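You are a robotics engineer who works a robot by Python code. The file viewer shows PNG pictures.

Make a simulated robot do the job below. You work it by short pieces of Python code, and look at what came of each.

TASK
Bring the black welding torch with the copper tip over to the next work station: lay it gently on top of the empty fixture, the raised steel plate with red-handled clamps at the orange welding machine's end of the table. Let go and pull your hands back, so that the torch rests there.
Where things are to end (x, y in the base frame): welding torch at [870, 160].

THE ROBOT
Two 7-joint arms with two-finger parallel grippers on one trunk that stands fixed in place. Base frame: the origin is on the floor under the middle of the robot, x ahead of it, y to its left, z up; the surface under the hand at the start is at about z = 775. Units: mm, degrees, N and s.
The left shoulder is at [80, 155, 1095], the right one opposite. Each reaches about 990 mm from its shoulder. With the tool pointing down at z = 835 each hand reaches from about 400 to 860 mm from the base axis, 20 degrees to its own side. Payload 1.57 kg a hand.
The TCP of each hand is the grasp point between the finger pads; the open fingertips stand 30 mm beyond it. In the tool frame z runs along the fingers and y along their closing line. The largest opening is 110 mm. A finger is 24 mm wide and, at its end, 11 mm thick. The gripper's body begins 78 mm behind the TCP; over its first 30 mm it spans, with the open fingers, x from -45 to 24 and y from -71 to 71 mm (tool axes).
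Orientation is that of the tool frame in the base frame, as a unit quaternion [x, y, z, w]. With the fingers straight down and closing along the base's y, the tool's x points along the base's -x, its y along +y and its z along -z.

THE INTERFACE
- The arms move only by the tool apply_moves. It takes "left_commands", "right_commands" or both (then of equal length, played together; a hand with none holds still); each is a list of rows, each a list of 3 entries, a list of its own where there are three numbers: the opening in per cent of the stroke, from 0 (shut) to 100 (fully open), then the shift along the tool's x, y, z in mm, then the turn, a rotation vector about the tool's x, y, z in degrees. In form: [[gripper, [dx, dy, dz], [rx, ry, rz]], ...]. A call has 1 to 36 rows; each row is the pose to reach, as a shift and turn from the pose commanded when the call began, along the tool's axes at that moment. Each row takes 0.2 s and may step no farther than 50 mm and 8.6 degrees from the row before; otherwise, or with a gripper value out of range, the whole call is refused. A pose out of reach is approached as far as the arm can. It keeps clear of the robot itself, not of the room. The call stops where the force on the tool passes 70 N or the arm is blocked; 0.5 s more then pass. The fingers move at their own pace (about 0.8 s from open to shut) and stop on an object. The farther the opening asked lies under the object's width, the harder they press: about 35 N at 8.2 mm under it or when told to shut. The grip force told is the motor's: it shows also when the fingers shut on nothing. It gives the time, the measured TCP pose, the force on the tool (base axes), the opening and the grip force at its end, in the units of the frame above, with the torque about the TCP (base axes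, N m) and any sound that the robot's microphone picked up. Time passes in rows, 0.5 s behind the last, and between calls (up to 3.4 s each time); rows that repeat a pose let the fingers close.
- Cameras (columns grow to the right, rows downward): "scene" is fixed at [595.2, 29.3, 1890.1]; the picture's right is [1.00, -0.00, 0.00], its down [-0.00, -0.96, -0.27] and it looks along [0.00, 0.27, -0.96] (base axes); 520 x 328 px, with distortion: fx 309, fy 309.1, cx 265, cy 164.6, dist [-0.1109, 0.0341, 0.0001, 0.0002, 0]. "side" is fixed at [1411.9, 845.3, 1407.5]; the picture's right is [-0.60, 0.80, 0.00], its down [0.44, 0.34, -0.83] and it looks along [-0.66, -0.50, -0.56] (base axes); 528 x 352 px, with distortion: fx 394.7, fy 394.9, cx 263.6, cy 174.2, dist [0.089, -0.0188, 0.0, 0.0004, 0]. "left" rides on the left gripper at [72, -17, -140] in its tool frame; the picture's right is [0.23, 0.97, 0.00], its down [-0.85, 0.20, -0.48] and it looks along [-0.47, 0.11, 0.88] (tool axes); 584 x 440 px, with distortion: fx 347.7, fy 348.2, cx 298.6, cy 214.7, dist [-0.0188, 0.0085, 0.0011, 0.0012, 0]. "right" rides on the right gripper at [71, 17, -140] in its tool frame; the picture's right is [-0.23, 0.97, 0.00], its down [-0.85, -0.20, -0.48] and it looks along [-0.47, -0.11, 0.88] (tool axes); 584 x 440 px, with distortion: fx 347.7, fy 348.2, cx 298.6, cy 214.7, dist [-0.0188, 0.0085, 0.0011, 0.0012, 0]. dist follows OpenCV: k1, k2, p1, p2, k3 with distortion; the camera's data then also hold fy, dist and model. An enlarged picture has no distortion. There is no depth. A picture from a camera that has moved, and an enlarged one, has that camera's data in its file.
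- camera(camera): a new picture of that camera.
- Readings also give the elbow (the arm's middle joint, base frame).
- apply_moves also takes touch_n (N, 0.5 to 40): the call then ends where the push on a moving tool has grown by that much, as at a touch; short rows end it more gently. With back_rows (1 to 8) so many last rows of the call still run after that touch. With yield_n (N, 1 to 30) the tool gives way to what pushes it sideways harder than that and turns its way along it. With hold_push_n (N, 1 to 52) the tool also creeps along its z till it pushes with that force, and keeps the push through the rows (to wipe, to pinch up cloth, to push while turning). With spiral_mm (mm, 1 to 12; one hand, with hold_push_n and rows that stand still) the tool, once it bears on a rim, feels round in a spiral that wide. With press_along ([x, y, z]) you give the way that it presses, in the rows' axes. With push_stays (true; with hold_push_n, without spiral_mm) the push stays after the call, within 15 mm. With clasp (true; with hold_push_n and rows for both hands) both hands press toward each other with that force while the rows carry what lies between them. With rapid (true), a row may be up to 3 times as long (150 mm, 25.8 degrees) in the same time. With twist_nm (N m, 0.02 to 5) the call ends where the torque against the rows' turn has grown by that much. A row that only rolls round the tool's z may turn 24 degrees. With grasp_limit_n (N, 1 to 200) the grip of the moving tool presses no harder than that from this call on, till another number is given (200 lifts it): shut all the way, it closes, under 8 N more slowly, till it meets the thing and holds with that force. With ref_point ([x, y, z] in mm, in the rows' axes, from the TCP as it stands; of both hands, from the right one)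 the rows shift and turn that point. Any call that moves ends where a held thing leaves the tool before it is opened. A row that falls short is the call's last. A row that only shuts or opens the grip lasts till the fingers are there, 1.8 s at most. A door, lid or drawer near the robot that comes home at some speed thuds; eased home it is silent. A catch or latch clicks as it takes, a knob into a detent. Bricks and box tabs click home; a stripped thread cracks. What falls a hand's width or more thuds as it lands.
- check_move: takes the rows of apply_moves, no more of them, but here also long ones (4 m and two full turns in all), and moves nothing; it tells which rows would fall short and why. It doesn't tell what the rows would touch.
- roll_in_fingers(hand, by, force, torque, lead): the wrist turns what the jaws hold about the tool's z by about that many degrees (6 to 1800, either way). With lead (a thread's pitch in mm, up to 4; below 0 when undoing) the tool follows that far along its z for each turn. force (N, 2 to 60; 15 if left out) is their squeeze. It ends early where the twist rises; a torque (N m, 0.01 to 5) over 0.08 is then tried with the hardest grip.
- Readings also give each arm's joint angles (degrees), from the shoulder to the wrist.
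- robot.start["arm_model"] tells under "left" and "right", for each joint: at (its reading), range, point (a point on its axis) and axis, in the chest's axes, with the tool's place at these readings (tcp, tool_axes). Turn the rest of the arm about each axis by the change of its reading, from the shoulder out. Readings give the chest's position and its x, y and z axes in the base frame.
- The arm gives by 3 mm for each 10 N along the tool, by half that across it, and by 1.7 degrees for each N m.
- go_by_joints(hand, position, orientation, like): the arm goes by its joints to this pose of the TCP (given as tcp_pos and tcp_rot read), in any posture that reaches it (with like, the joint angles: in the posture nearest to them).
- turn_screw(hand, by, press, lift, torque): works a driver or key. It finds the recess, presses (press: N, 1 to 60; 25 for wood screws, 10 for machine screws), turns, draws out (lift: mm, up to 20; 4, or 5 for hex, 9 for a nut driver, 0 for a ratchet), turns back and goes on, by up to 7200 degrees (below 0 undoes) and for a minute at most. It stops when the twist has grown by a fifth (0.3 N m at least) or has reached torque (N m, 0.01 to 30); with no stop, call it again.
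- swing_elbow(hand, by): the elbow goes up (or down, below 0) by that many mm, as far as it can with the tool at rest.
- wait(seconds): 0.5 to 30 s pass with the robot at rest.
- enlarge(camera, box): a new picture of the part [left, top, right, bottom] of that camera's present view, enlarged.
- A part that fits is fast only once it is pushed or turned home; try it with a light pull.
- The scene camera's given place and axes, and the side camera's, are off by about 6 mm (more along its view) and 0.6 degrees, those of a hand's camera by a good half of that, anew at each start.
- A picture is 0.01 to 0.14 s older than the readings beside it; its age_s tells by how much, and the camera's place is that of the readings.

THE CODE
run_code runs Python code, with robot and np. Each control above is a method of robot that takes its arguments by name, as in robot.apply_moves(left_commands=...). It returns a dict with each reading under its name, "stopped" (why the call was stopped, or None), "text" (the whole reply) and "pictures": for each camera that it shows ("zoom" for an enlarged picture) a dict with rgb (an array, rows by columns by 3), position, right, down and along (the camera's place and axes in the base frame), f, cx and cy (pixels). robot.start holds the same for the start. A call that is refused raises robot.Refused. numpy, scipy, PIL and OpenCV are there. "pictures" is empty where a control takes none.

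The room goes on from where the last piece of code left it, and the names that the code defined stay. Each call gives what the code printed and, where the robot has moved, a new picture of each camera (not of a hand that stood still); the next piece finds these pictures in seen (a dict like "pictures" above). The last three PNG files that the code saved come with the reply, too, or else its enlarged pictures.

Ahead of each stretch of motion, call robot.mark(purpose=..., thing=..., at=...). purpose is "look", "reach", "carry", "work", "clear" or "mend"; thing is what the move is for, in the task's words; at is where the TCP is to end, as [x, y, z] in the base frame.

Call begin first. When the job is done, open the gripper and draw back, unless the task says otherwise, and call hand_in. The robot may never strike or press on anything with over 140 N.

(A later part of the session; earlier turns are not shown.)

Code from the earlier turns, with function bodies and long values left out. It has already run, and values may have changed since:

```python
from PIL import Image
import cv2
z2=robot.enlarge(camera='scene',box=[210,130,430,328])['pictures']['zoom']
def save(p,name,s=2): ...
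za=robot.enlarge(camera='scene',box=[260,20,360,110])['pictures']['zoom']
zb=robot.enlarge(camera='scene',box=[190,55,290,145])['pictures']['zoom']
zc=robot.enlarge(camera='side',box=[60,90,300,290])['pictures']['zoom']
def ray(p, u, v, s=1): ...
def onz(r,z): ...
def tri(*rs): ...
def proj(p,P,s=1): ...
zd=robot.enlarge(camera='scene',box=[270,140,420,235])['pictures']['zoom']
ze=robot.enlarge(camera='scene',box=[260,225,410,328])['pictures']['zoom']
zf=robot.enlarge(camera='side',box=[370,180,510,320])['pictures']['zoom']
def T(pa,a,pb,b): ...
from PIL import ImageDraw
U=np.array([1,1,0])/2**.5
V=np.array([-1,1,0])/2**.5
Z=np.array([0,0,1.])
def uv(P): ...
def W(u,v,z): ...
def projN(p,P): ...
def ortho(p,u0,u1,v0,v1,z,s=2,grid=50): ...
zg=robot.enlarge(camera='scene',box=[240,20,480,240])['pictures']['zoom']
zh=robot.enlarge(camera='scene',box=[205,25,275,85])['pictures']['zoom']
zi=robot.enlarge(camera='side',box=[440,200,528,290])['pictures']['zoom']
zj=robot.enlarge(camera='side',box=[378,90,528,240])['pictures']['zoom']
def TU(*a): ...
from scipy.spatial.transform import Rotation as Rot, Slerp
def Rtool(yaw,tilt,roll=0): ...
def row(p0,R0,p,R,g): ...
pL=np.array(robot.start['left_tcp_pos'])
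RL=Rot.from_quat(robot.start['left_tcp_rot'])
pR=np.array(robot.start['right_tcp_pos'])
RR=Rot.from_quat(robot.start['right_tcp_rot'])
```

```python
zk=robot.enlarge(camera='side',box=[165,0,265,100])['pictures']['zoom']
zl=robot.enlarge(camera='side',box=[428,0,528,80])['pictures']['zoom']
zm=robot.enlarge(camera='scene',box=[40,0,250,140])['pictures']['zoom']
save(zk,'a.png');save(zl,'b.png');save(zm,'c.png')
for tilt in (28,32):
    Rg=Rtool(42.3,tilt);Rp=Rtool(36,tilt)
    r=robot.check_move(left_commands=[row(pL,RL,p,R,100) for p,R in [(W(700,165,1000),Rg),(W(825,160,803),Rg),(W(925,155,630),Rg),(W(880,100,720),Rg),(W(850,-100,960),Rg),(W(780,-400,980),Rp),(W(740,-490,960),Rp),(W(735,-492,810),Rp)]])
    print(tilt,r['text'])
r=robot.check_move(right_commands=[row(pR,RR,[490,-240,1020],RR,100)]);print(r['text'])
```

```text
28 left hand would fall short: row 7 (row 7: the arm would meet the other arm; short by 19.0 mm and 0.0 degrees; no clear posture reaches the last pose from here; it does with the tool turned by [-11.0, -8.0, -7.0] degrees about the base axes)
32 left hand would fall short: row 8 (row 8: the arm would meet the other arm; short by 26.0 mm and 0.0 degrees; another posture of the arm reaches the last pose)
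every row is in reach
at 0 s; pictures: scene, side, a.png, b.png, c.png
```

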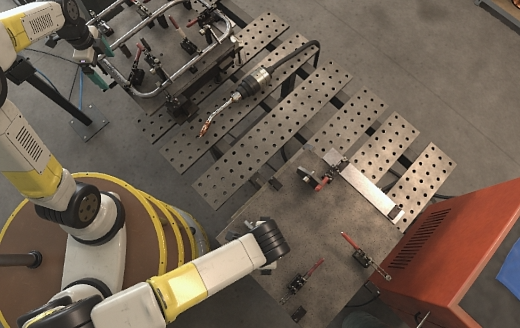

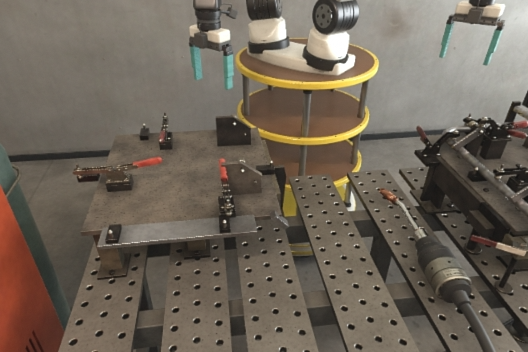

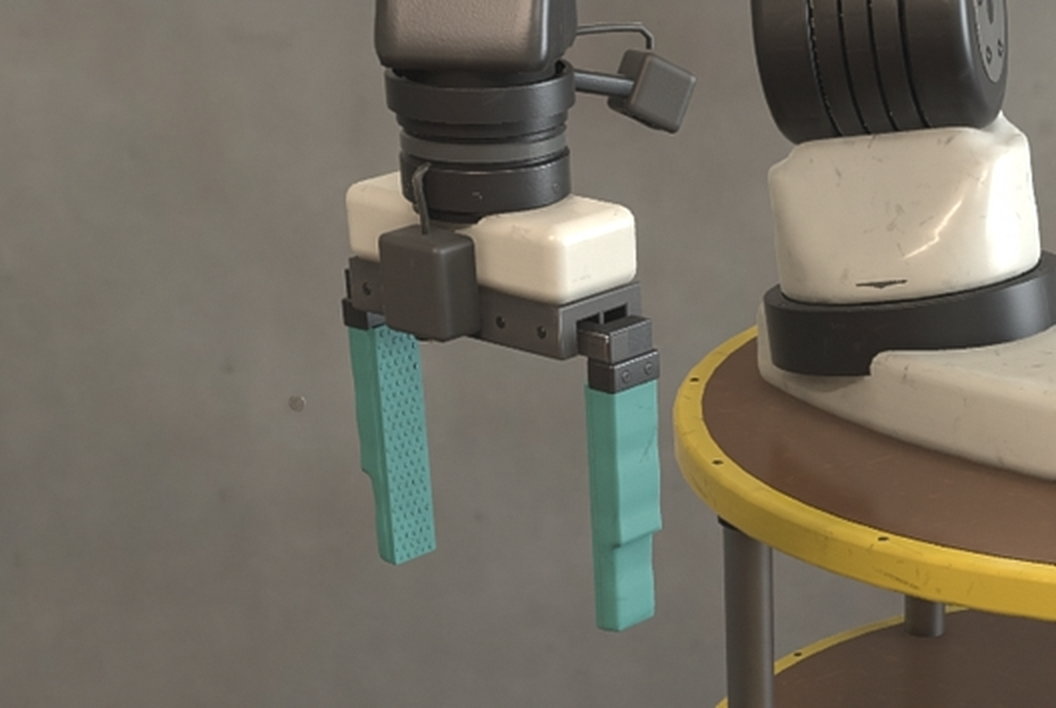

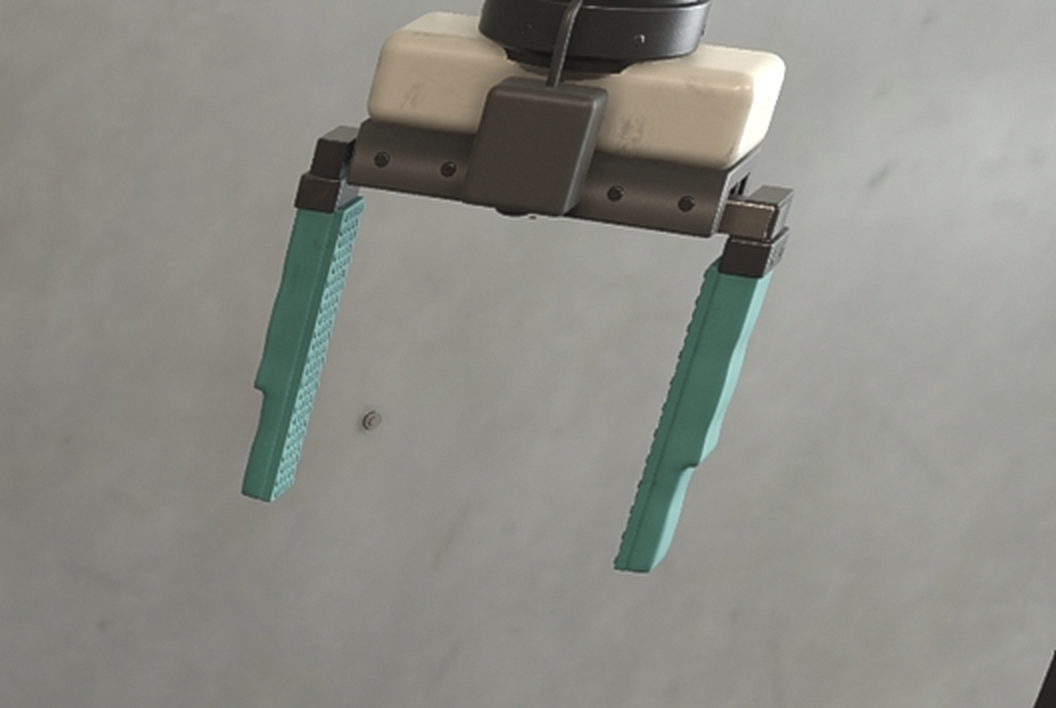

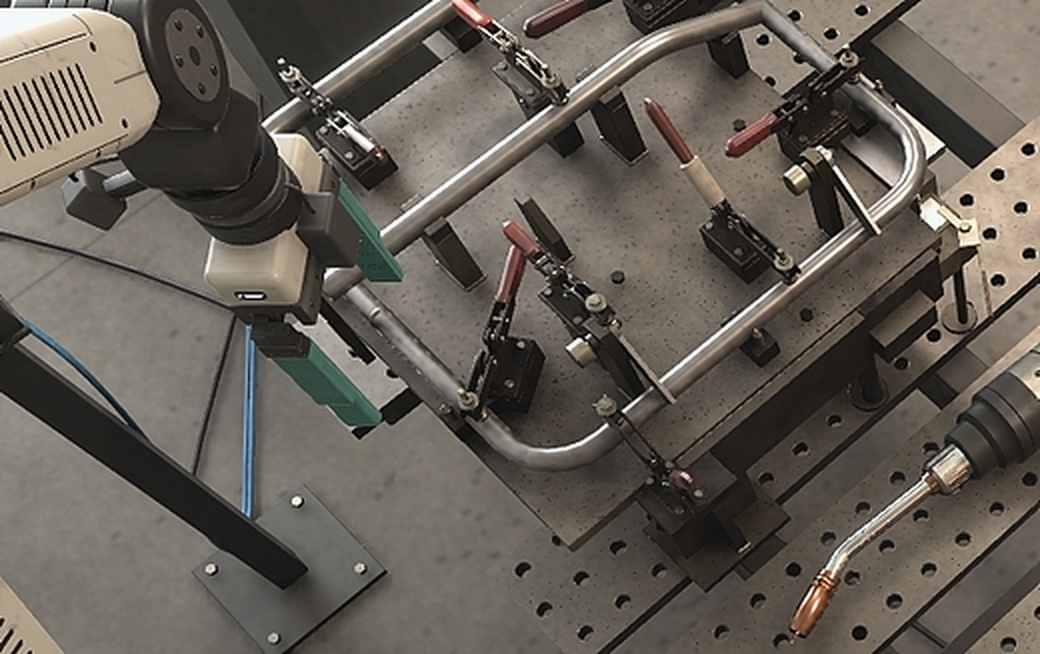

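```python
for tilt in (22,25,28):
    Rg=Rtool(42.3,tilt);Rp=Rtool(37,tilt)
    L=[(W(700,165,1000),Rg),(W(825,160,803),Rg),(W(925,155,630),Rg),(W(880,100,720),Rg),(W(850,-100,960),Rg),(W(780,-400,980),Rp),(W(740,-490,960),Rp),(W(735,-492,810),Rp)]
    r=robot.check_move(left_commands=[row(pL,RL,p,R,100) for p,R in L],right_commands=[row(pR,RR,[490,-240,1020],RR,100)]*len(L))
    print(tilt,r['text'])
AM=robot.start['arm_model'];CP=np.array(robot.start['chest position']);CA=np.array(robot.start['chest axes']).T
pts=np.array(AM['left']['point']);print('upper',np.linalg.norm(pts[3]-pts[1]),'fore',np.linalg.norm(pts[5]-pts[3]))
sh=CP+CA@pts[1]
for tilt in (22,25,28,31):
    print(tilt,[round(np.linalg.norm(p-243*R.apply([0,0,1])-sh)) for p,R in [(W(925,155,630),Rtool(42.3,tilt)),(W(735,-492,960),Rtool(37,tilt)),(W(735,-492,810),Rtool(37,tilt))]])
# cross-check of the fixed cameras with the hand cameras' start pictures
lc=robot.start['pictures']['left'];rc=robot.start['pictures']['right']
print('tip in left cam',proj(lc,[320,511.6,626.5]),'pinD in right cam',proj(rc,[623,277.5,800.3]),proj(rc,[722.3,317.8,825.6]))
zn=robot.enlarge(camera='left',box=[150,80,350,280])['pictures']['zoom'];save(zn,'a.png')
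print(proj(zn,[320,511.6,626.5],2),proj(zn,[338.9,494.1,581.9],2))
```

```text
22 every row is in reach
25 every row is in reach
28 every row is in reach
upper 394.09878203313446 fore 349.9594690817781
22 [717, 722, 719]
25 [708, 713, 711]
28 [700, 704, 703]
31 [692, 695, 695]
tip in left cam (np.float64(223.826216742378), np.float64(200.71478298883937)) pinD in right cam (np.float64(538.4877353455936), np.float64(78.07670543280528)) (np.float64(587.1460370471211), np.float64(175.20086533644144))
(np.float64(470.8596924277512), np.float64(535.9954323272868)) (np.float64(445.05925263931886), np.float64(520.7169879341183))
at 0 s; pictures: scene, side, a.png
```

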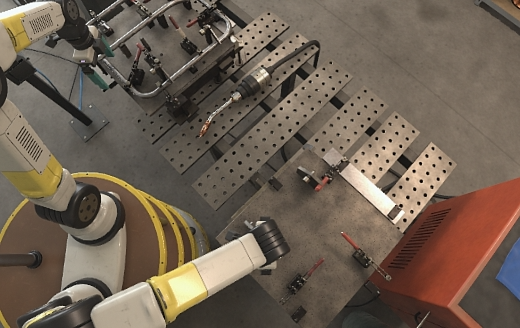

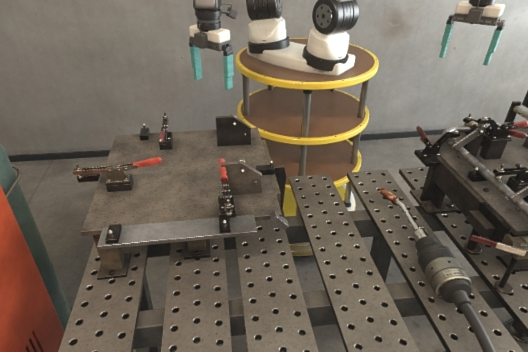

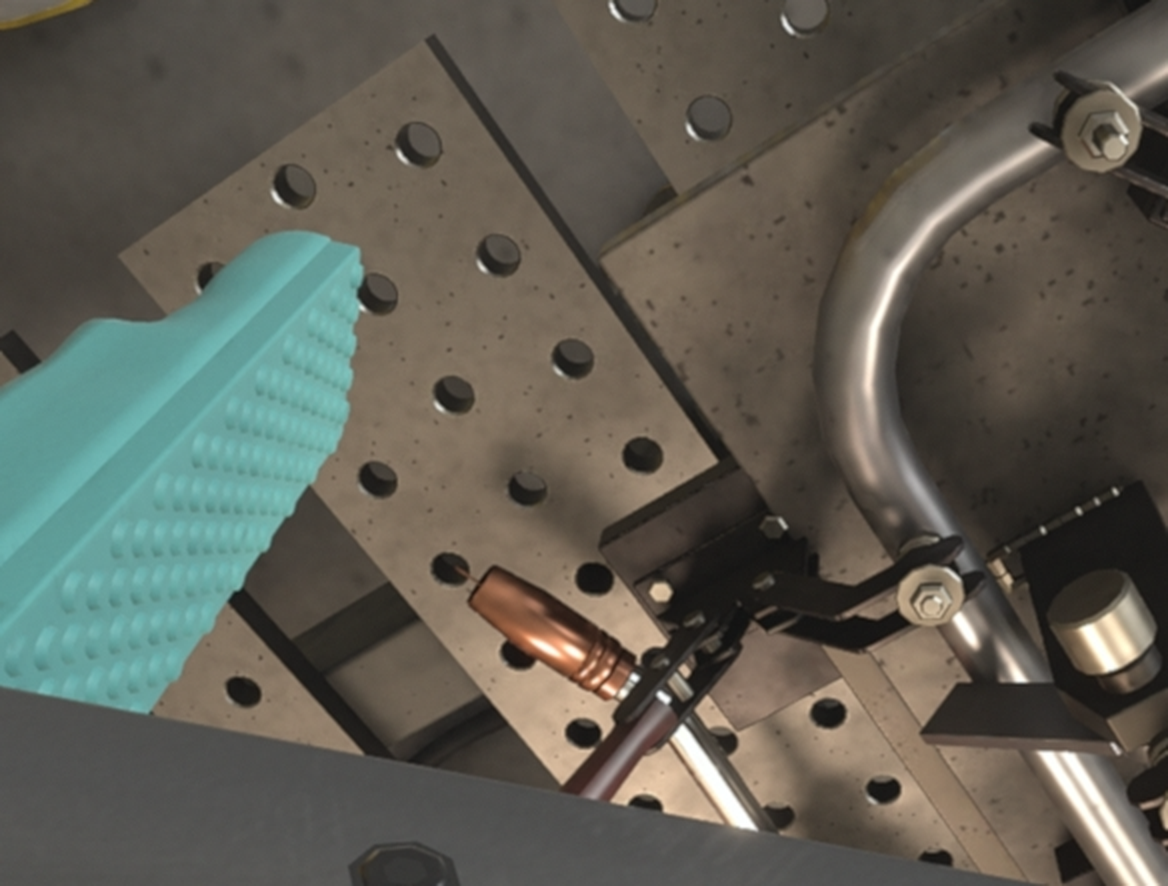

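```python
zo=robot.enlarge(camera='right',box=[190,0,584,200])['pictures']['zoom'];save(zo,'a.png')
zp=robot.enlarge(camera='scene',box=[130,90,290,200])['pictures']['zoom'];save(zp,'b.png')
zq=robot.enlarge(camera='side',box=[195,100,315,210])['pictures']['zoom'];save(zq,'c.png')
```

```text
at 0 s; pictures: a.png, b.png, c.png
```

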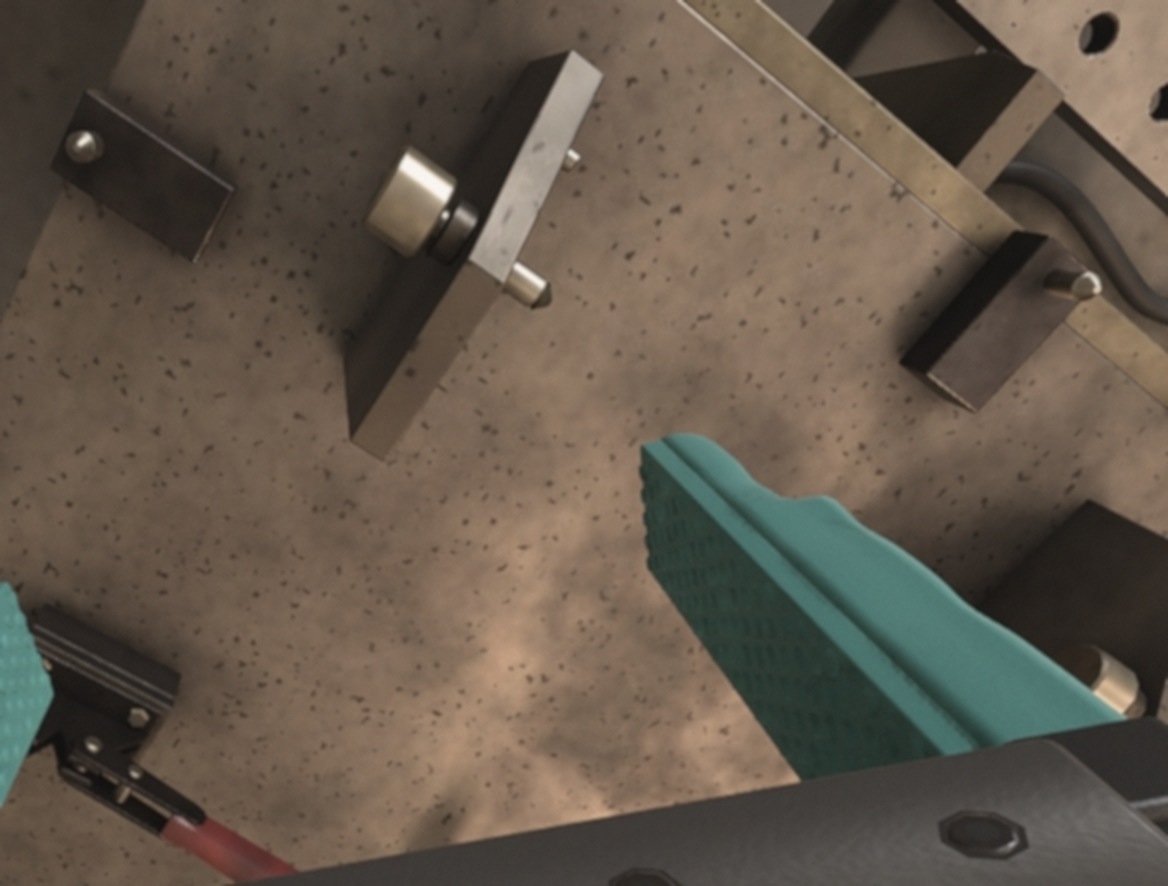

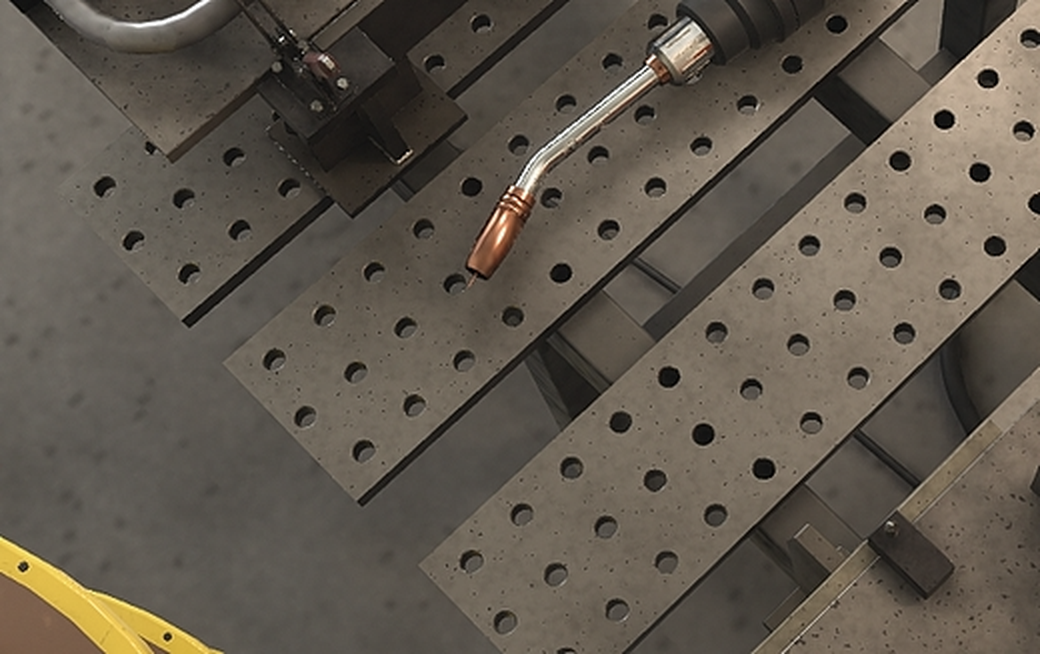

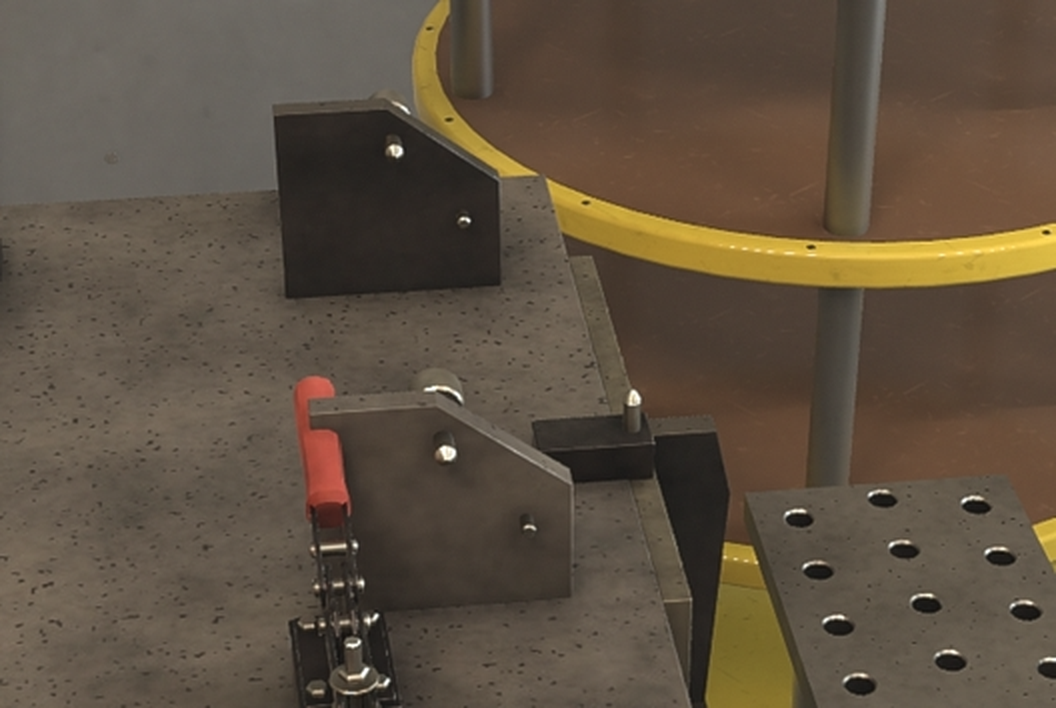

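```python
from scipy.optimize import least_squares
for n,l in dict(scene=[za,zb,zd,ze,zg,zh,zm,zp],side=[zc,zf,zi,zj,zk,zl,zq],left=[zn],right=[zo]).items():
    for p in l:p['cam']=n
OBS={
'hL0':[(zp,273,360),(zj,373,397),(zn,419,144)],
'hL1':[(zp,324,316),(zj,398,433),(zn,499,255)],
'hL2':[(zp,374,272),(zj,424,472),(zn,573,358)],
'hL3':[(zp,423,229),(zj,454,513),(zn,643,455)],
'hM0':[(zp,305,416),(zj,304,392),(zn,294,186)],
'hM1':[(zp,356,372),(zj,327,428),(zn,377,293)],
'hM2':[(zp,406,327),(zj,352,467),(zn,454,394)],
'hM3':[(zp,454,283),(zn,527,488)],
'hR0':[(zp,364,450),(zj,246,406)],
'hR2':[(zp,464,360),(zj,291,482),(zn,378,479)],
'hR3':[(zp,513,316),(zj,317,523),(zn,450,568)],
'hR4':[(zb,348,583),(zf,288,156)],
'hR5':[(zb,406,530),(zf,318,207),(zn,583,733)],
'hR6':[(zb,464,478),(zf,350,262)],
'hR7':[(zb,521,428),(zf,385,320)],
'hR8':[(zb,577,377),(zf,422,383)],
'hR9':[(zb,631,328),(zf,462,450)],
'hR10':[(zb,686,279),(zf,505,523)],
'hR11':[(zb,739,230),(zf,552,602)],
'hR12':[(zb,792,182),(zf,603,688)],
'gL0':[(zp,471,561),(zq,976,504)],'gL1':[(zp,522,514),(zq,1000,556)],'gM0':[(zp,505,621),(zq,882,498)],'gM1':[(zp,556,574),(zq,904,549)],
'tip':[(zb,246,584),(zf,304,51),(zn,481,585)],
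'screw1':[(zh,703,549),(zi,412,488)],'screw2':[(zh,765,633),(zi,279,541)],
'bolt':[(zh,142,403),(zf,824,46)],
'lever':[(zh,591,409),(zi,590,277)],
'block1':[(zh,455,377),(zi,690,226)],'block2':[(zh,333,485),(zi,570,87)],
'spindleX':[(zm,468,399),(zj,768,117),(zn,1113,146)],
'handleX':[(zb,62,324),(zj,533,172)],
'pinD':[(zd,16,264),(zq,634,391),(zn if False else zo,1092,285)],
'vp2a':[(zq,275,114),(zo,383,461)],'vp2b':[(zq,389,108),(zo,503,283)],'vp2c':[(zq,499,179),(zo,603,75)],
'blkD':[(zd,90,311),(zq,536,449),(zo,975,410)],
'hA':[(zd,312,342),(zc,670,246)],'hB':[(ze,545,48),(zc,458,246)],'hC':[(ze,437,202),(zc,454,181)],
'pinbar':[(zd,890,463),(zc,279,497)],
'bar1':[(zd,926,494),(zc,236,551)],'bar2':[(zd,421,53),(zc,794,500)],'bar3':[(zd,351,126),(zc,786,445)],'bar4':[(zd,856,577),(zc,252,486)],
'spA':[(zd,505,122),(zc,692,390)],'spB':[(ze,843,332),(zc,165,263)],'spC':[(ze,197,462),(zc,469,82)],
'vp1':[(zd,360,298),(zc,668,262)],'pinC':[(ze,272,580),(zc,396,121)],'corner':[(ze,926,68),(zc,179,499)],
}
CAMS=['scene','side','left','right']
def corr(p,c):
    M=np.c_[p['right'],p['down'],p['along']]
    q=dict(p);q['position']=p['position']+M@c[:3]
    M2=M@Rot.from_rotvec(np.radians(c[3:])).as_matrix()
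    q['right'],q['down'],q['along']=M2.T;return q
def BA(OBS,extra=None):
    names=list(OBS)
    P0=np.array([tri(*[ray(p,a,b,2) for p,a,b in OBS[n]])[0] for n in names])
    sig=np.array([[4,4,7,.4,.4,.4]]*2+[[2,2,3.5,.25,.25,.25]]*2)
    def res(x):
        C=x[:24].reshape(4,6);P=x[24:].reshape(-1,3);r=list((C/sig).ravel());cache={}
        for n,Q in zip(names,P):
            for p,a,b in OBS[n]:
                if id(p) not in cache:cache[id(p)]=corr(p,C[CAMS.index(p['cam'])])
                u,v=proj(cache[id(p)],Q,2);r+=[(u-a)/1.5,(v-b)/1.5]
        D=dict(zip(names,P))
        hz=[D[n][2] for n in names if n[:2] in('hL','hM','hR','gL','gM')]
        r+=list((np.array(hz)-np.mean(hz))/0.7)
        if extra:r+=extra(D,C)
        return np.array(r)
    s=least_squares(res,np.r_[np.zeros(24),P0.ravel()],loss='soft_l1',f_scale=2)
    return s.x[:24].reshape(4,6),dict(zip(names,s.x[24:].reshape(-1,3))),s
C,D,s=BA(OBS)
print(C.round(2),np.sqrt(np.mean(s.fun[24:]**2)),np.abs(s.fun[24:]).max())
for n in D:print(n,uv(D[n]))
```

```text
[[-1.19 -1.87  7.82  0.39  0.48 -0.  ]
 [-0.09 -1.81 -2.36  0.02  0.34 -0.22]
 [ 0.39 -0.03 -1.    0.21  0.15 -0.11]
 [-0.7   0.55  2.14 -0.16 -0.11  0.  ]] 0.48855605992679024 3.181566769981108
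hL0 [453.7 209.6 596.3]
hL1 [503.8 209.4 596.4]
hL2 [553.7 209.1 596.3]
hL3 [603.8 209.2 596.4]
hM0 [440.9 158.8 596.4]
hM1 [490.6 158.6 596.2]
hM2 [540.7 158.5 596.2]
hM3 [590.3 158.9 596.4]
hR0 [454.4 107.4 596.5]
hR2 [553.8 107.5 596.3]
hR3 [603.4 107.5 596.5]
hR4 [653.9 108.  596.3]
hR5 [703.7 107.4 596.6]
hR6 [754.1 107.7 596.3]
hR7 [803.9 107.5 596.3]
hR8 [854.1 107.5 596.4]
hR9 [903.5 107.7 596.3]
hR10 [953.8 107.4 596.3]
hR11 [1003.9  107.7  596.3]
hR12 [1054.2  107.7  596.3]
gL0 [454.  -11.4 596.4]
gL1 [504.3 -11.6 596.3]
gM0 [441.4 -62.4 596.4]
gM1 [491.2 -62.4 596.3]
tip [603.  133.8 639.1]
screw1 [964.3 153.9 680.8]
screw2 [962.8 115.3 661. ]
bolt [812.1 313.8 777.1]
lever [948.5 201.4 749.2]
block1 [922.6 254.4 741.3]
block2 [853.2 254.2 741.5]
spindleX [520.7 417.8 852.2]
handleX [602.6 208.  867.2]
pinD [ 648.1 -242.3  810.1]
vp2a [ 479.6 -389.5  873.8]
vp2b [ 480.1 -335.6  873.9]
vp2c [ 480.3 -281.6  832.6]
blkD [ 660.6 -286.1  791.3]
hA [ 712.7 -383.9  866.2]
hB [ 671.4 -540.7  853.4]
hC [ 568.  -552.1  852.6]
pinbar [ 891.8 -640.5  811.1]
bar1 [ 904.7 -670.9  781. ]
bar2 [ 902.6 -315.8  779.8]
bar3 [ 843.2 -315.4  777.6]
bar4 [ 843.6 -671.6  781.6]
spA [ 873.3 -377.8  855.4]
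spB [ 670.4 -750.4  854.9]
spC [ 382.4 -549.8  853.3]
vp1 [ 744.6 -386.2  872.6]
pinC [ 365.8 -624.7  810.1]
corner [ 840.6 -721.8  773.5]
at 0 s; pictures: none, as the robot has not moved
```

```python
def cc(p): return corr(p,C[CAMS.index(p['cam'])])
z2['cam']='scene'
ortho(cc(zb),570,1110,40,300,639.5).save('a.png')
ortho(cc(zg),700,1400,-800,300,596.4,s=1).save('b.png')
```

```text
at 0 s; pictures: a.png, b.png
```

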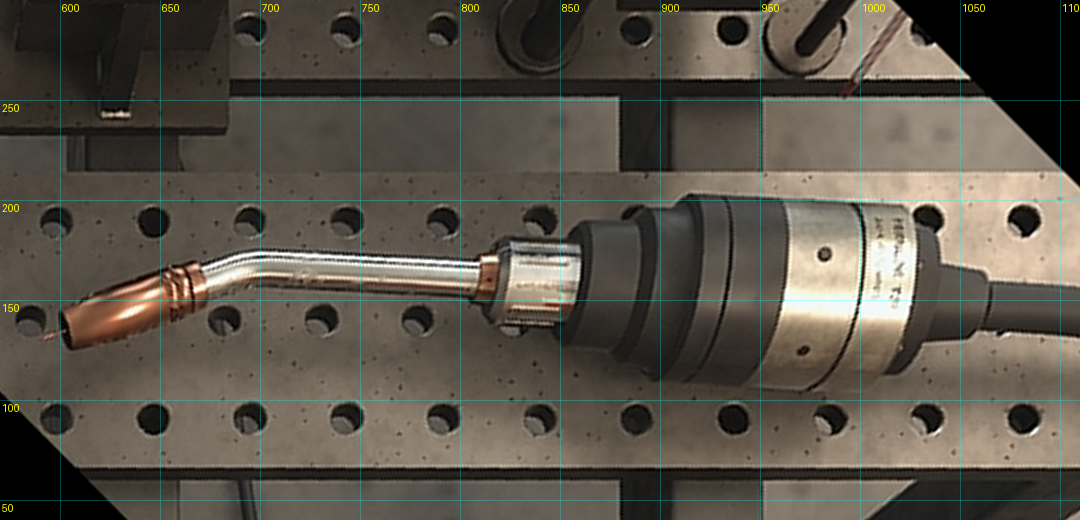

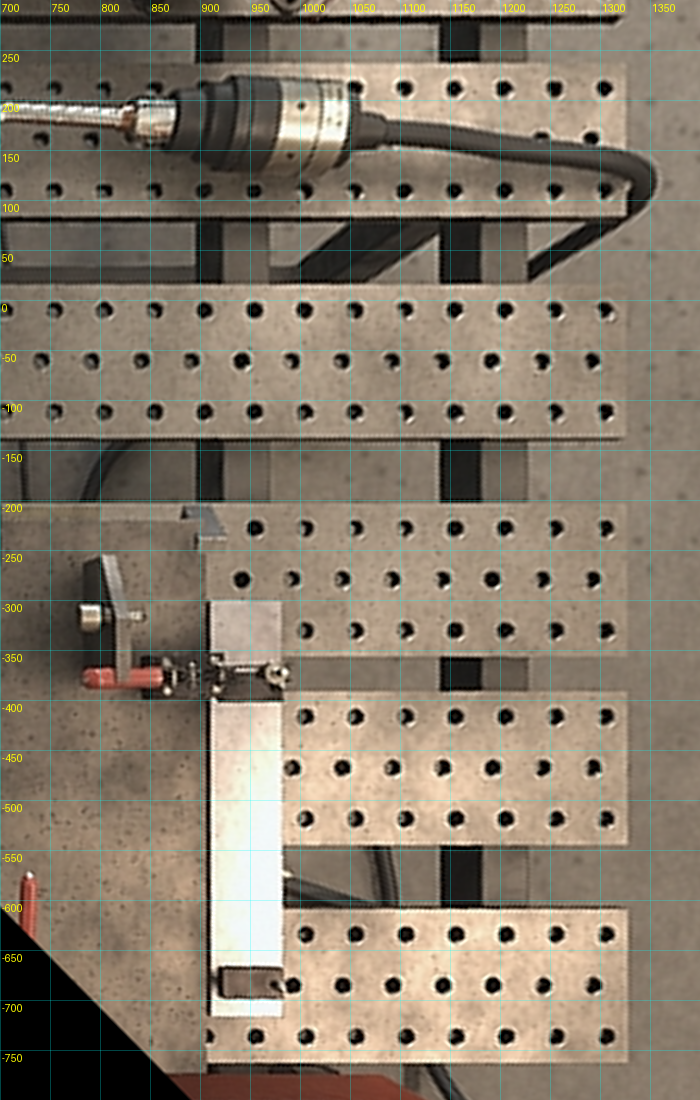

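```python
from math import comb
def bez(ctrl,n=400):
    ctrl=np.array(ctrl,float);k=len(ctrl)-1;t=np.linspace(0,1,n)[:,None]
    return sum(comb(k,i)*t**i*(1-t)**(k-i)*ctrl[i] for i in range(k+1))
def ease(n): t=np.arange(1,n+1)/n;return t*t*(3-2*t)
def along(curve,fr):
    s=np.r_[0,np.cumsum(np.linalg.norm(np.diff(curve,axis=0),axis=1))]
    return np.array([[np.interp(f*s[-1],s,curve[:,j]) for j in range(3)] for f in fr])
def slerp(R0,R1,f): return R0*Rot.from_rotvec((R0.inv()*R1).as_rotvec()*f)
def show(r):
    print('stopped',r['stopped'],'t',r['time'])
    for k in ('left_tcp_pos','left_tcp_rot','left_force','left_torque','left_opening','left_grasp_force','left_joint angles','left_elbow'):print(k,r[k])
    print('uv tcp',uv(r['left_tcp_pos']),'F',uv(r['left_force']),'T',np.round([np.dot(r['left_torque'],e) for e in (U,V,Z)],2))
TILT=27
Rg=Rtool(42.2,TILT);zt=Rg.apply([0,0,1])
G=W(938,154.6,639.5)-4*zt
pre=G-120*zt
fr=ease(20)
path=along(bez([pL,W(620,210,1040),pre-190*zt,pre]),fr)
pR1=np.array([490,-240,1020.])
Lr=[row(pL,RL,p,slerp(RL,Rg,min(1,f/0.9)),100) for p,f in zip(path,fr)]
Rr=[row(pR,RR,pR+(pR1-pR)*f,RR,100) for f in fr]
print([tuple(uv(p)) for p in path][::2],np.linalg.norm(np.diff(path,axis=0),axis=1).max())
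ck=robot.check_move(left_commands=Lr,right_commands=Rr)['text'];print(ck)
if ck.startswith('every row'):
    robot.mark(purpose='reach',thing='black welding torch with the copper tip',at=[float(x) for x in G])
    r=robot.apply_moves(left_commands=Lr,right_commands=Rr);show(r);print(r['right_tcp_pos'],pre)
    cp,cR=pre.copy(),Rg
```

```text
[(np.float64(489.7), np.float64(356.0), np.float64(1049.0)), (np.float64(510.6), np.float64(334.0), np.float64(1046.5)), (np.float64(550.1), np.float64(297.9), np.float64(1037.5)), (np.float64(604.8), np.float64(256.9), np.float64(1017.1)), (np.float64(668.6), np.float64(219.7), np.float64(982.5)), (np.float64(733.1), np.float64(191.2), np.float64(935.1)), (np.float64(790.5), np.float64(172.7), np.float64(880.2)), (np.float64(835.4), np.float64(162.8), np.float64(825.5)), (np.float64(865.1), np.float64(158.6), np.float64(780.3)), (np.float64(879.9), np.float64(157.4), np.float64(753.7))] 42.529232430075304
every row is in reach
stopped None t 5.2
left_tcp_pos [510.3, 736.1, 752.1]
left_tcp_rot [-0.35, 0.907, 0.085, 0.218]
left_force [0.1, -0.1, 0.5]
left_torque [0.03, 0.02, 0.0]
left_opening 110.2
left_grasp_force 0.0
left_joint angles [53.9, 57.7, -3.9, 77.8, 23.0, 11.5, -35.6]
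left_elbow [284.9, 467.6, 1223.3]
uv tcp [881.3 159.7 752.1] F [ 0.  -0.1  0.5] T [ 0.04 -0.01  0.  ]
[488.7, -241.2, 1018.9] [512.24398952 734.77047814 749.984809  ]
at 5 s; pictures: scene, right, left, side
```

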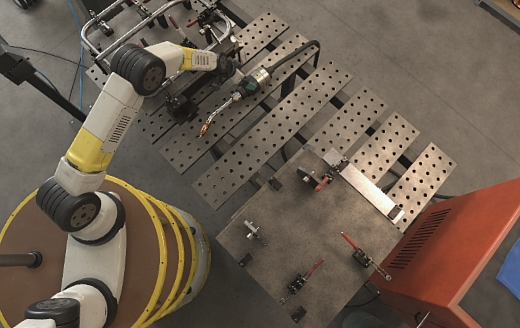

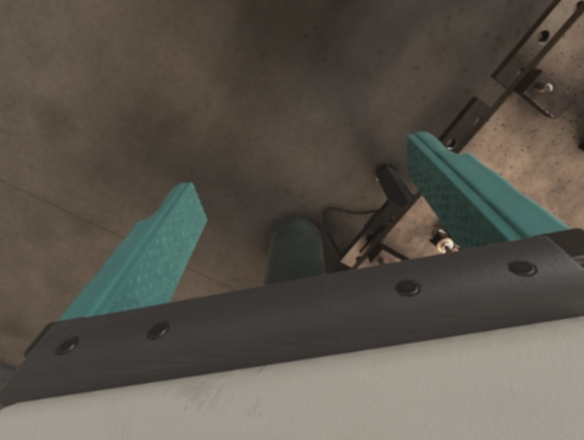

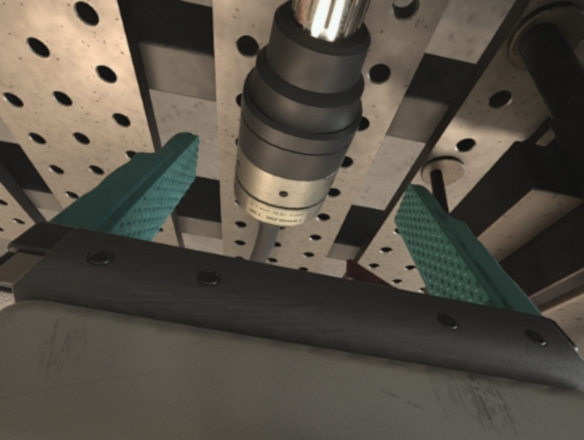

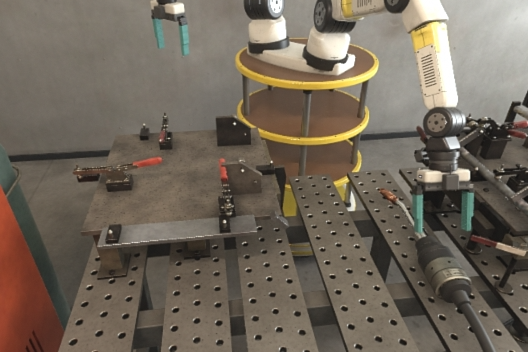

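```python
zr=robot.enlarge(camera='left',box=[130,0,500,300])['pictures']['zoom'];zr['cam']='left'
def overlay(p,pts,name,s=2):
    im=Image.fromarray(p['rgb']);im=im.resize((im.width*s,im.height*s),Image.LANCZOS);d=ImageDraw.Draw(im)
    q=cc(p)
    for P,col in pts:
        a,b=proj(q,P,s);d.ellipse([a-1.5,b-1.5,a+1.5,b+1.5],fill=col)
    im.save(name)
ax=np.array([np.cos(np.radians(42.2)),np.sin(np.radians(42.2)),0]);ay=np.cross(Z,ax);A0=W(938,154.6,639.5)
pts=[(A0+ax*s_+r_*(np.cos(t)*ay+np.sin(t)*Z),(0,255,0)) for s_,r_ in[(-33,42),(20,43),(80,43)] for t in np.linspace(0,2*np.pi,48)]
pts+=[(D[n],(255,0,255)) for n in('screw1','screw2','lever','block1','block2')]
pts+=[(W(u,v,596.4),(0,255,255)) for u in np.arange(804,1200,50) for v in(107.6,209.2,-11.5)]
overlay(zr,pts,'a.png')
print(Rot.from_quat(r['left_tcp_rot']).as_matrix().T@Rg.as_matrix())
```

```text
[[ 9.99999298e-01  3.52246950e-04  1.13156177e-03]
 [-3.50429287e-04  9.99998649e-01 -1.60612812e-03]
 [-1.13212599e-03  1.60573046e-03  9.99998070e-01]]
at 5 s; pictures: a.png
```

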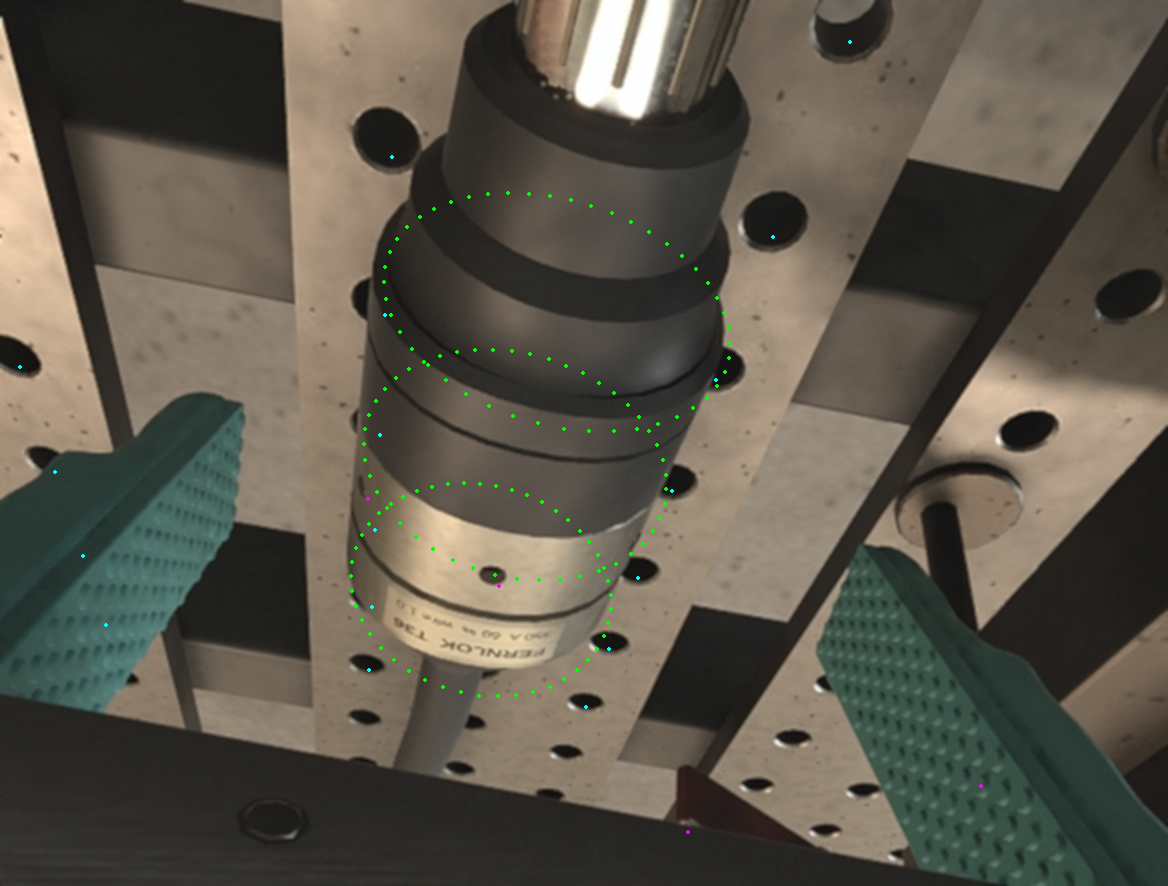

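```python
OBS['hR8'].append((zr,386,138));OBS['hR12'].append((zr,0,0));OBS['hR12'].pop()
OBS['screw1'].append((zr,492,575));OBS['lever'].append((zr,677,816))
OBS['hL8']=[(zb,467,277),(zr,851,24)]
OBS['hL9']=[(zr,773,221),(zr,773,221)];OBS.pop('hL9')
OBS['leverb']=[(zh,591,426),(zi,576,312),(zr,685,767)]
OBS['hR14']=[(zb,895,90),(zr,366,663)]
OBS['hR15']=[(zb,946,44),(zr,364,717)]
OBS['k1']=[(zh,451,456),(zi,677,492),(zr,1028,430)]
OBS['k2']=[(zh,373,524),(zr,1128,295)]
for n in ('hL8','hR14','hR15','k1','k2','leverb'):
    P,e=tri(*[ray(cc(p),a,b,2) for p,a,b in OBS[n]]);print(n,uv(P),e)
```

```text
hL8 [851.6 208.1 598. ] [1.7, 1.7]
hR14 [1153.   106.8  594.7] [1.5, 1.5]
hR15 [1203.6  106.8  594.5] [1.4, 1.4]
k1 [932.4 287.5 626.9] [8.8, 4.8, 5.9]
k2 [910.6 318.5 577.7] [0.2, 0.2]
leverb [948.6 201.5 734.6] [1.1, 0.3, 1.3]
at 5 s; pictures: none, as the robot has not moved
```

```python
OBS.pop('k1');OBS.pop('k2')
C,D,s=BA(OBS)
print(C.round(2),np.sqrt(np.mean(s.fun[24:]**2)),np.abs(s.fun[24:]).max())
for n in ['hR8','hR12','tip','screw1','screw2','lever','leverb','block1','hA','hB','hC','bar3','bar4','corner','spA','vp1','vp2a']:print(n,uv(D[n]))
# fit the cylinder to silhouette points in the hand view and the scene view
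sil=[(zr,370,318),(zr,360,420),(zr,351,510),(zr,703,400),(zr,668,475),(zr,630,556),(zh,640,532),(zh,700,482),(zb,690,245),(zb,640,285)]
def res(x):
    v0,z0,yaw,rad=x;a=np.array([np.cos(np.radians(yaw)),np.sin(np.radians(yaw)),0]);o=[]
    for p,u_,v_ in sil:
        O,d=ray(cc(p),u_,v_,2);n=np.cross(a,d);n/=np.linalg.norm(n);o.append(abs((W(938,v0,z0)-O)@n)-rad)
    o.append((z0-rad-D['hR8'][2])/1);o.append((yaw-42.2)/.5);return o
f=least_squares(res,[154,639,42.2,43]);print(f.x,np.round(f.fun,1))
```

```text
[[ 0.56 -4.17  5.15  0.28  0.51  0.01]
 [-0.61  2.73 -8.96  0.04  0.31 -0.13]
 [ 1.   -0.22 -5.01  0.17  0.36  0.03]
 [-0.78  1.19  3.52 -0.24 -0.14  0.04]] 3.4335184611359866 48.60337792007014
hR8 [878.9 106.2 596.1]
hR12 [1058.9  107.7  591.5]
tip [605.4 133.9 635. ]
screw1 [968.  154.1 675.4]
screw2 [967.  115.7 656.3]
lever [952.6 202.1 744.6]
leverb [952.9 203.2 731.2]
block1 [926.7 255.7 736.9]
hA [ 715.5 -385.8  863.7]
hB [ 673.9 -543.5  851. ]
hC [ 569.9 -554.9  850.3]
bar3 [ 846.6 -317.2  774.3]
bar4 [ 846.9 -675.3  779. ]
corner [ 843.8 -725.7  770.9]
spA [ 876.9 -379.8  852.7]
vp1 [ 747.5 -388.2  870.1]
vp2a [ 480.7 -391.4  871.3]
[153.30316919 637.8004013   42.00031782  42.7634245 ] [-0.4 -0.4 -0.4  0.8  0.8  0.8 -1.4 -0.5  1.1  0.9 -1.1 -0.4]
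at 5 s; pictures: none, as the robot has not moved
```

```python
OBS['hR9'].append(OBS['hR8'].pop())
C,D,s=BA(OBS)
print(C.round(2),np.sqrt(np.mean(s.fun[24:]**2)),np.abs(s.fun[24:]).max())
for n in ['hR8','hR12','tip','screw1','screw2','lever','leverb','block1','hA','hB','hC','bar3','bar4','corner','spA','vp1','vp2a']:print(n,uv(D[n]))
f=least_squares(res,[154,639,42.2,43]);print(f.x,np.round(f.fun,1))
G=W(939,f.x[0],f.x[1])-3*zt
print([Rg.inv().apply(D[n]-G).round() for n in('lever','leverb','block1','block2')])
```

```text
[[-0.27 -1.33 10.79  0.34  0.5   0.03]
 [-1.68 -1.33  0.05 -0.    0.34 -0.15]
 [ 0.24  1.12  1.89  0.24 -0.02 -0.18]
 [-0.93  0.84  3.88 -0.21 -0.16  0.02]] 0.5160916204167769 3.587589485683111
hR8 [854.  104.8 595.1]
hR12 [1053.7  104.9  595. ]
tip [603.5 131.3 637.8]
screw1 [964.1 151.  679.6]
screw2 [962.5 112.6 659.7]
lever [948.2 198.  747.1]
leverb [948.7 199.  734.3]
block1 [922.5 251.5 739.8]
hA [ 712.6 -385.4  865.2]
hB [ 671.3 -541.9  852.6]
hC [ 568.1 -553.2  851.8]
bar3 [ 842.9 -317.2  776.6]
bar4 [ 843.  -672.6  781.1]
corner [ 840.  -722.7  773. ]
spA [ 872.9 -379.4  854.4]
vp1 [ 744.5 -387.7  871.6]
vp2a [ 479.9 -390.8  872.7]
[151.53894897 636.78039832  42.07683843  42.51476146] [-0.5 -0.4 -0.1  0.6  0.5  0.4 -1.  -0.2  0.9  0.6 -0.9 -0.2]
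[array([-56.,  47., -92.]), array([-51.,  48., -81.]), array([-28.,  99., -98.]), array([  34.,   95., -130.])]
at 5 s; pictures: none, as the robot has not moved
```

```python
G=W(939,151.5,637.5)-3*zt
cp=np.array(r['left_tcp_pos'])
rows=[row(cp,cR,cp+(G-cp)*f_,Rg,100) for f_ in ease(8)]+[row(cp,cR,G,Rg,0)]
robot.mark(purpose='reach',thing='black welding torch with the copper tip',at=[float(x) for x in G])
r=robot.apply_moves(left_commands=rows);show(r);print(r['text']);cp=G.copy()
```

```text
stopped None t 8.1
left_tcp_pos [555.6, 769.2, 639.8]
left_tcp_rot [-0.35, 0.908, 0.083, 0.216]
left_force [1.3, 0.1, 0.5]
left_torque [0.39, -0.2, -0.21]
left_opening 83.7
left_grasp_force 35.2
left_joint angles [52.1, 80.0, -8.7, 47.4, 22.7, 20.2, -29.6]
left_elbow [317.7, 469.9, 1077.3]
uv tcp [936.8 151.  639.8] F [ 1.  -0.8  0.5] T [ 0.13 -0.42 -0.21]
time: 8.1
left_tcp_pos: [555.6, 769.2, 639.8]
left_tcp_rot: [-0.35, 0.908, 0.083, 0.216]
left_force: [1.3, 0.1, 0.5]
left_torque: [0.39, -0.2, -0.21]
left_opening: 83.7
left_grasp_force: 35.2
left_joint angles: [52.1, 80.0, -8.7, 47.4, 22.7, 20.2, -29.6]
left_elbow: [317.7, 469.9, 1077.3]
right_tcp_pos: [488.8, -241.2, 1018.8]
right_tcp_rot: [0.0, 1.0, -0.002, -0.001]
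right_force: [0.3, 0.4, 0.2]
right_torque: [0.03, 0.0, -0.03]
right_opening: 110.2
right_grasp_force: 0.0
right_joint angles: [0.7, 12.2, -8.6, 118.1, -9.7, 48.7, -2.7]
right_elbow: [202.0, -222.7, 1463.6]
left joints allow a turn about the tool's z of: [180.0, -220.0]
chest position: [83.0, 1.6, 1095.2]
chest axes: [[1.0, 0.0, -0.0031], [0.0, 1.0, -0.0013], [0.0031, 0.0013, 1.0]]
at 8 s; pictures: scene, left, side
```

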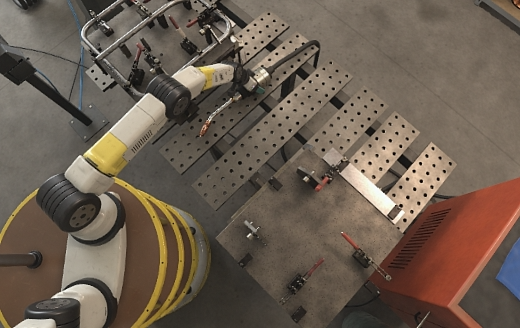

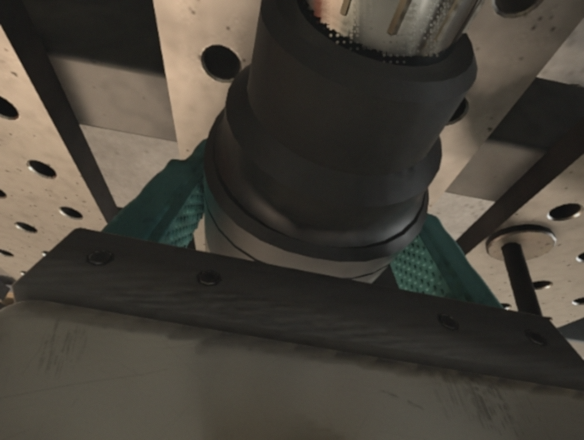

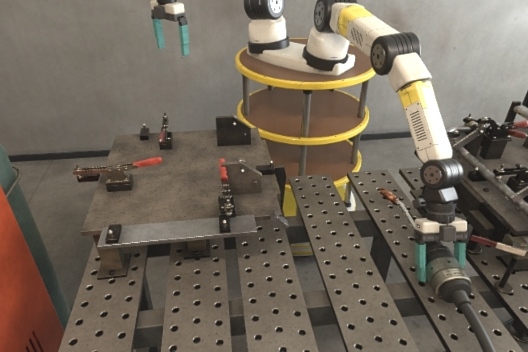

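```python
grip0=seen['left']['rgb'].copy()
P1=W(925,95,730)
path=along(bez([cp,cp+W(-8,-2,50),P1]),ease(8))
PL=W(735,-492,818)
robot.mark(purpose='carry',thing='black welding torch with the copper tip',at=[float(x) for x in PL])
r=robot.apply_moves(left_commands=[row(cp,cR,p,Rg,0) for p in path]);show(r);cp=P1.copy()
a=robot.enlarge(camera='scene',box=[180,15,360,160])['pictures']['zoom'];save(a,'a.png')
b=robot.enlarge(camera='side',box=[320,130,528,352])['pictures']['zoom'];save(b,'b.png')
```

```text
stopped None t 10.1
left_tcp_pos [586.1, 719.5, 723.9]
left_tcp_rot [-0.357, 0.908, 0.082, 0.205]
left_force [12.5, -4.8, -16.5]
left_torque [-0.9, -0.77, -0.61]
left_opening 83.9
left_grasp_force 35.1
left_joint angles [43.7, 66.0, -12.5, 65.0, 22.9, 18.0, -23.9]
left_elbow [341.7, 435.1, 1174.6]
uv tcp [923.2  94.3 723.9] F [  5.4 -12.2 -16.5] T [-1.18  0.09 -0.61]
at 10 s; pictures: scene, left, side, a.png, b.png
```

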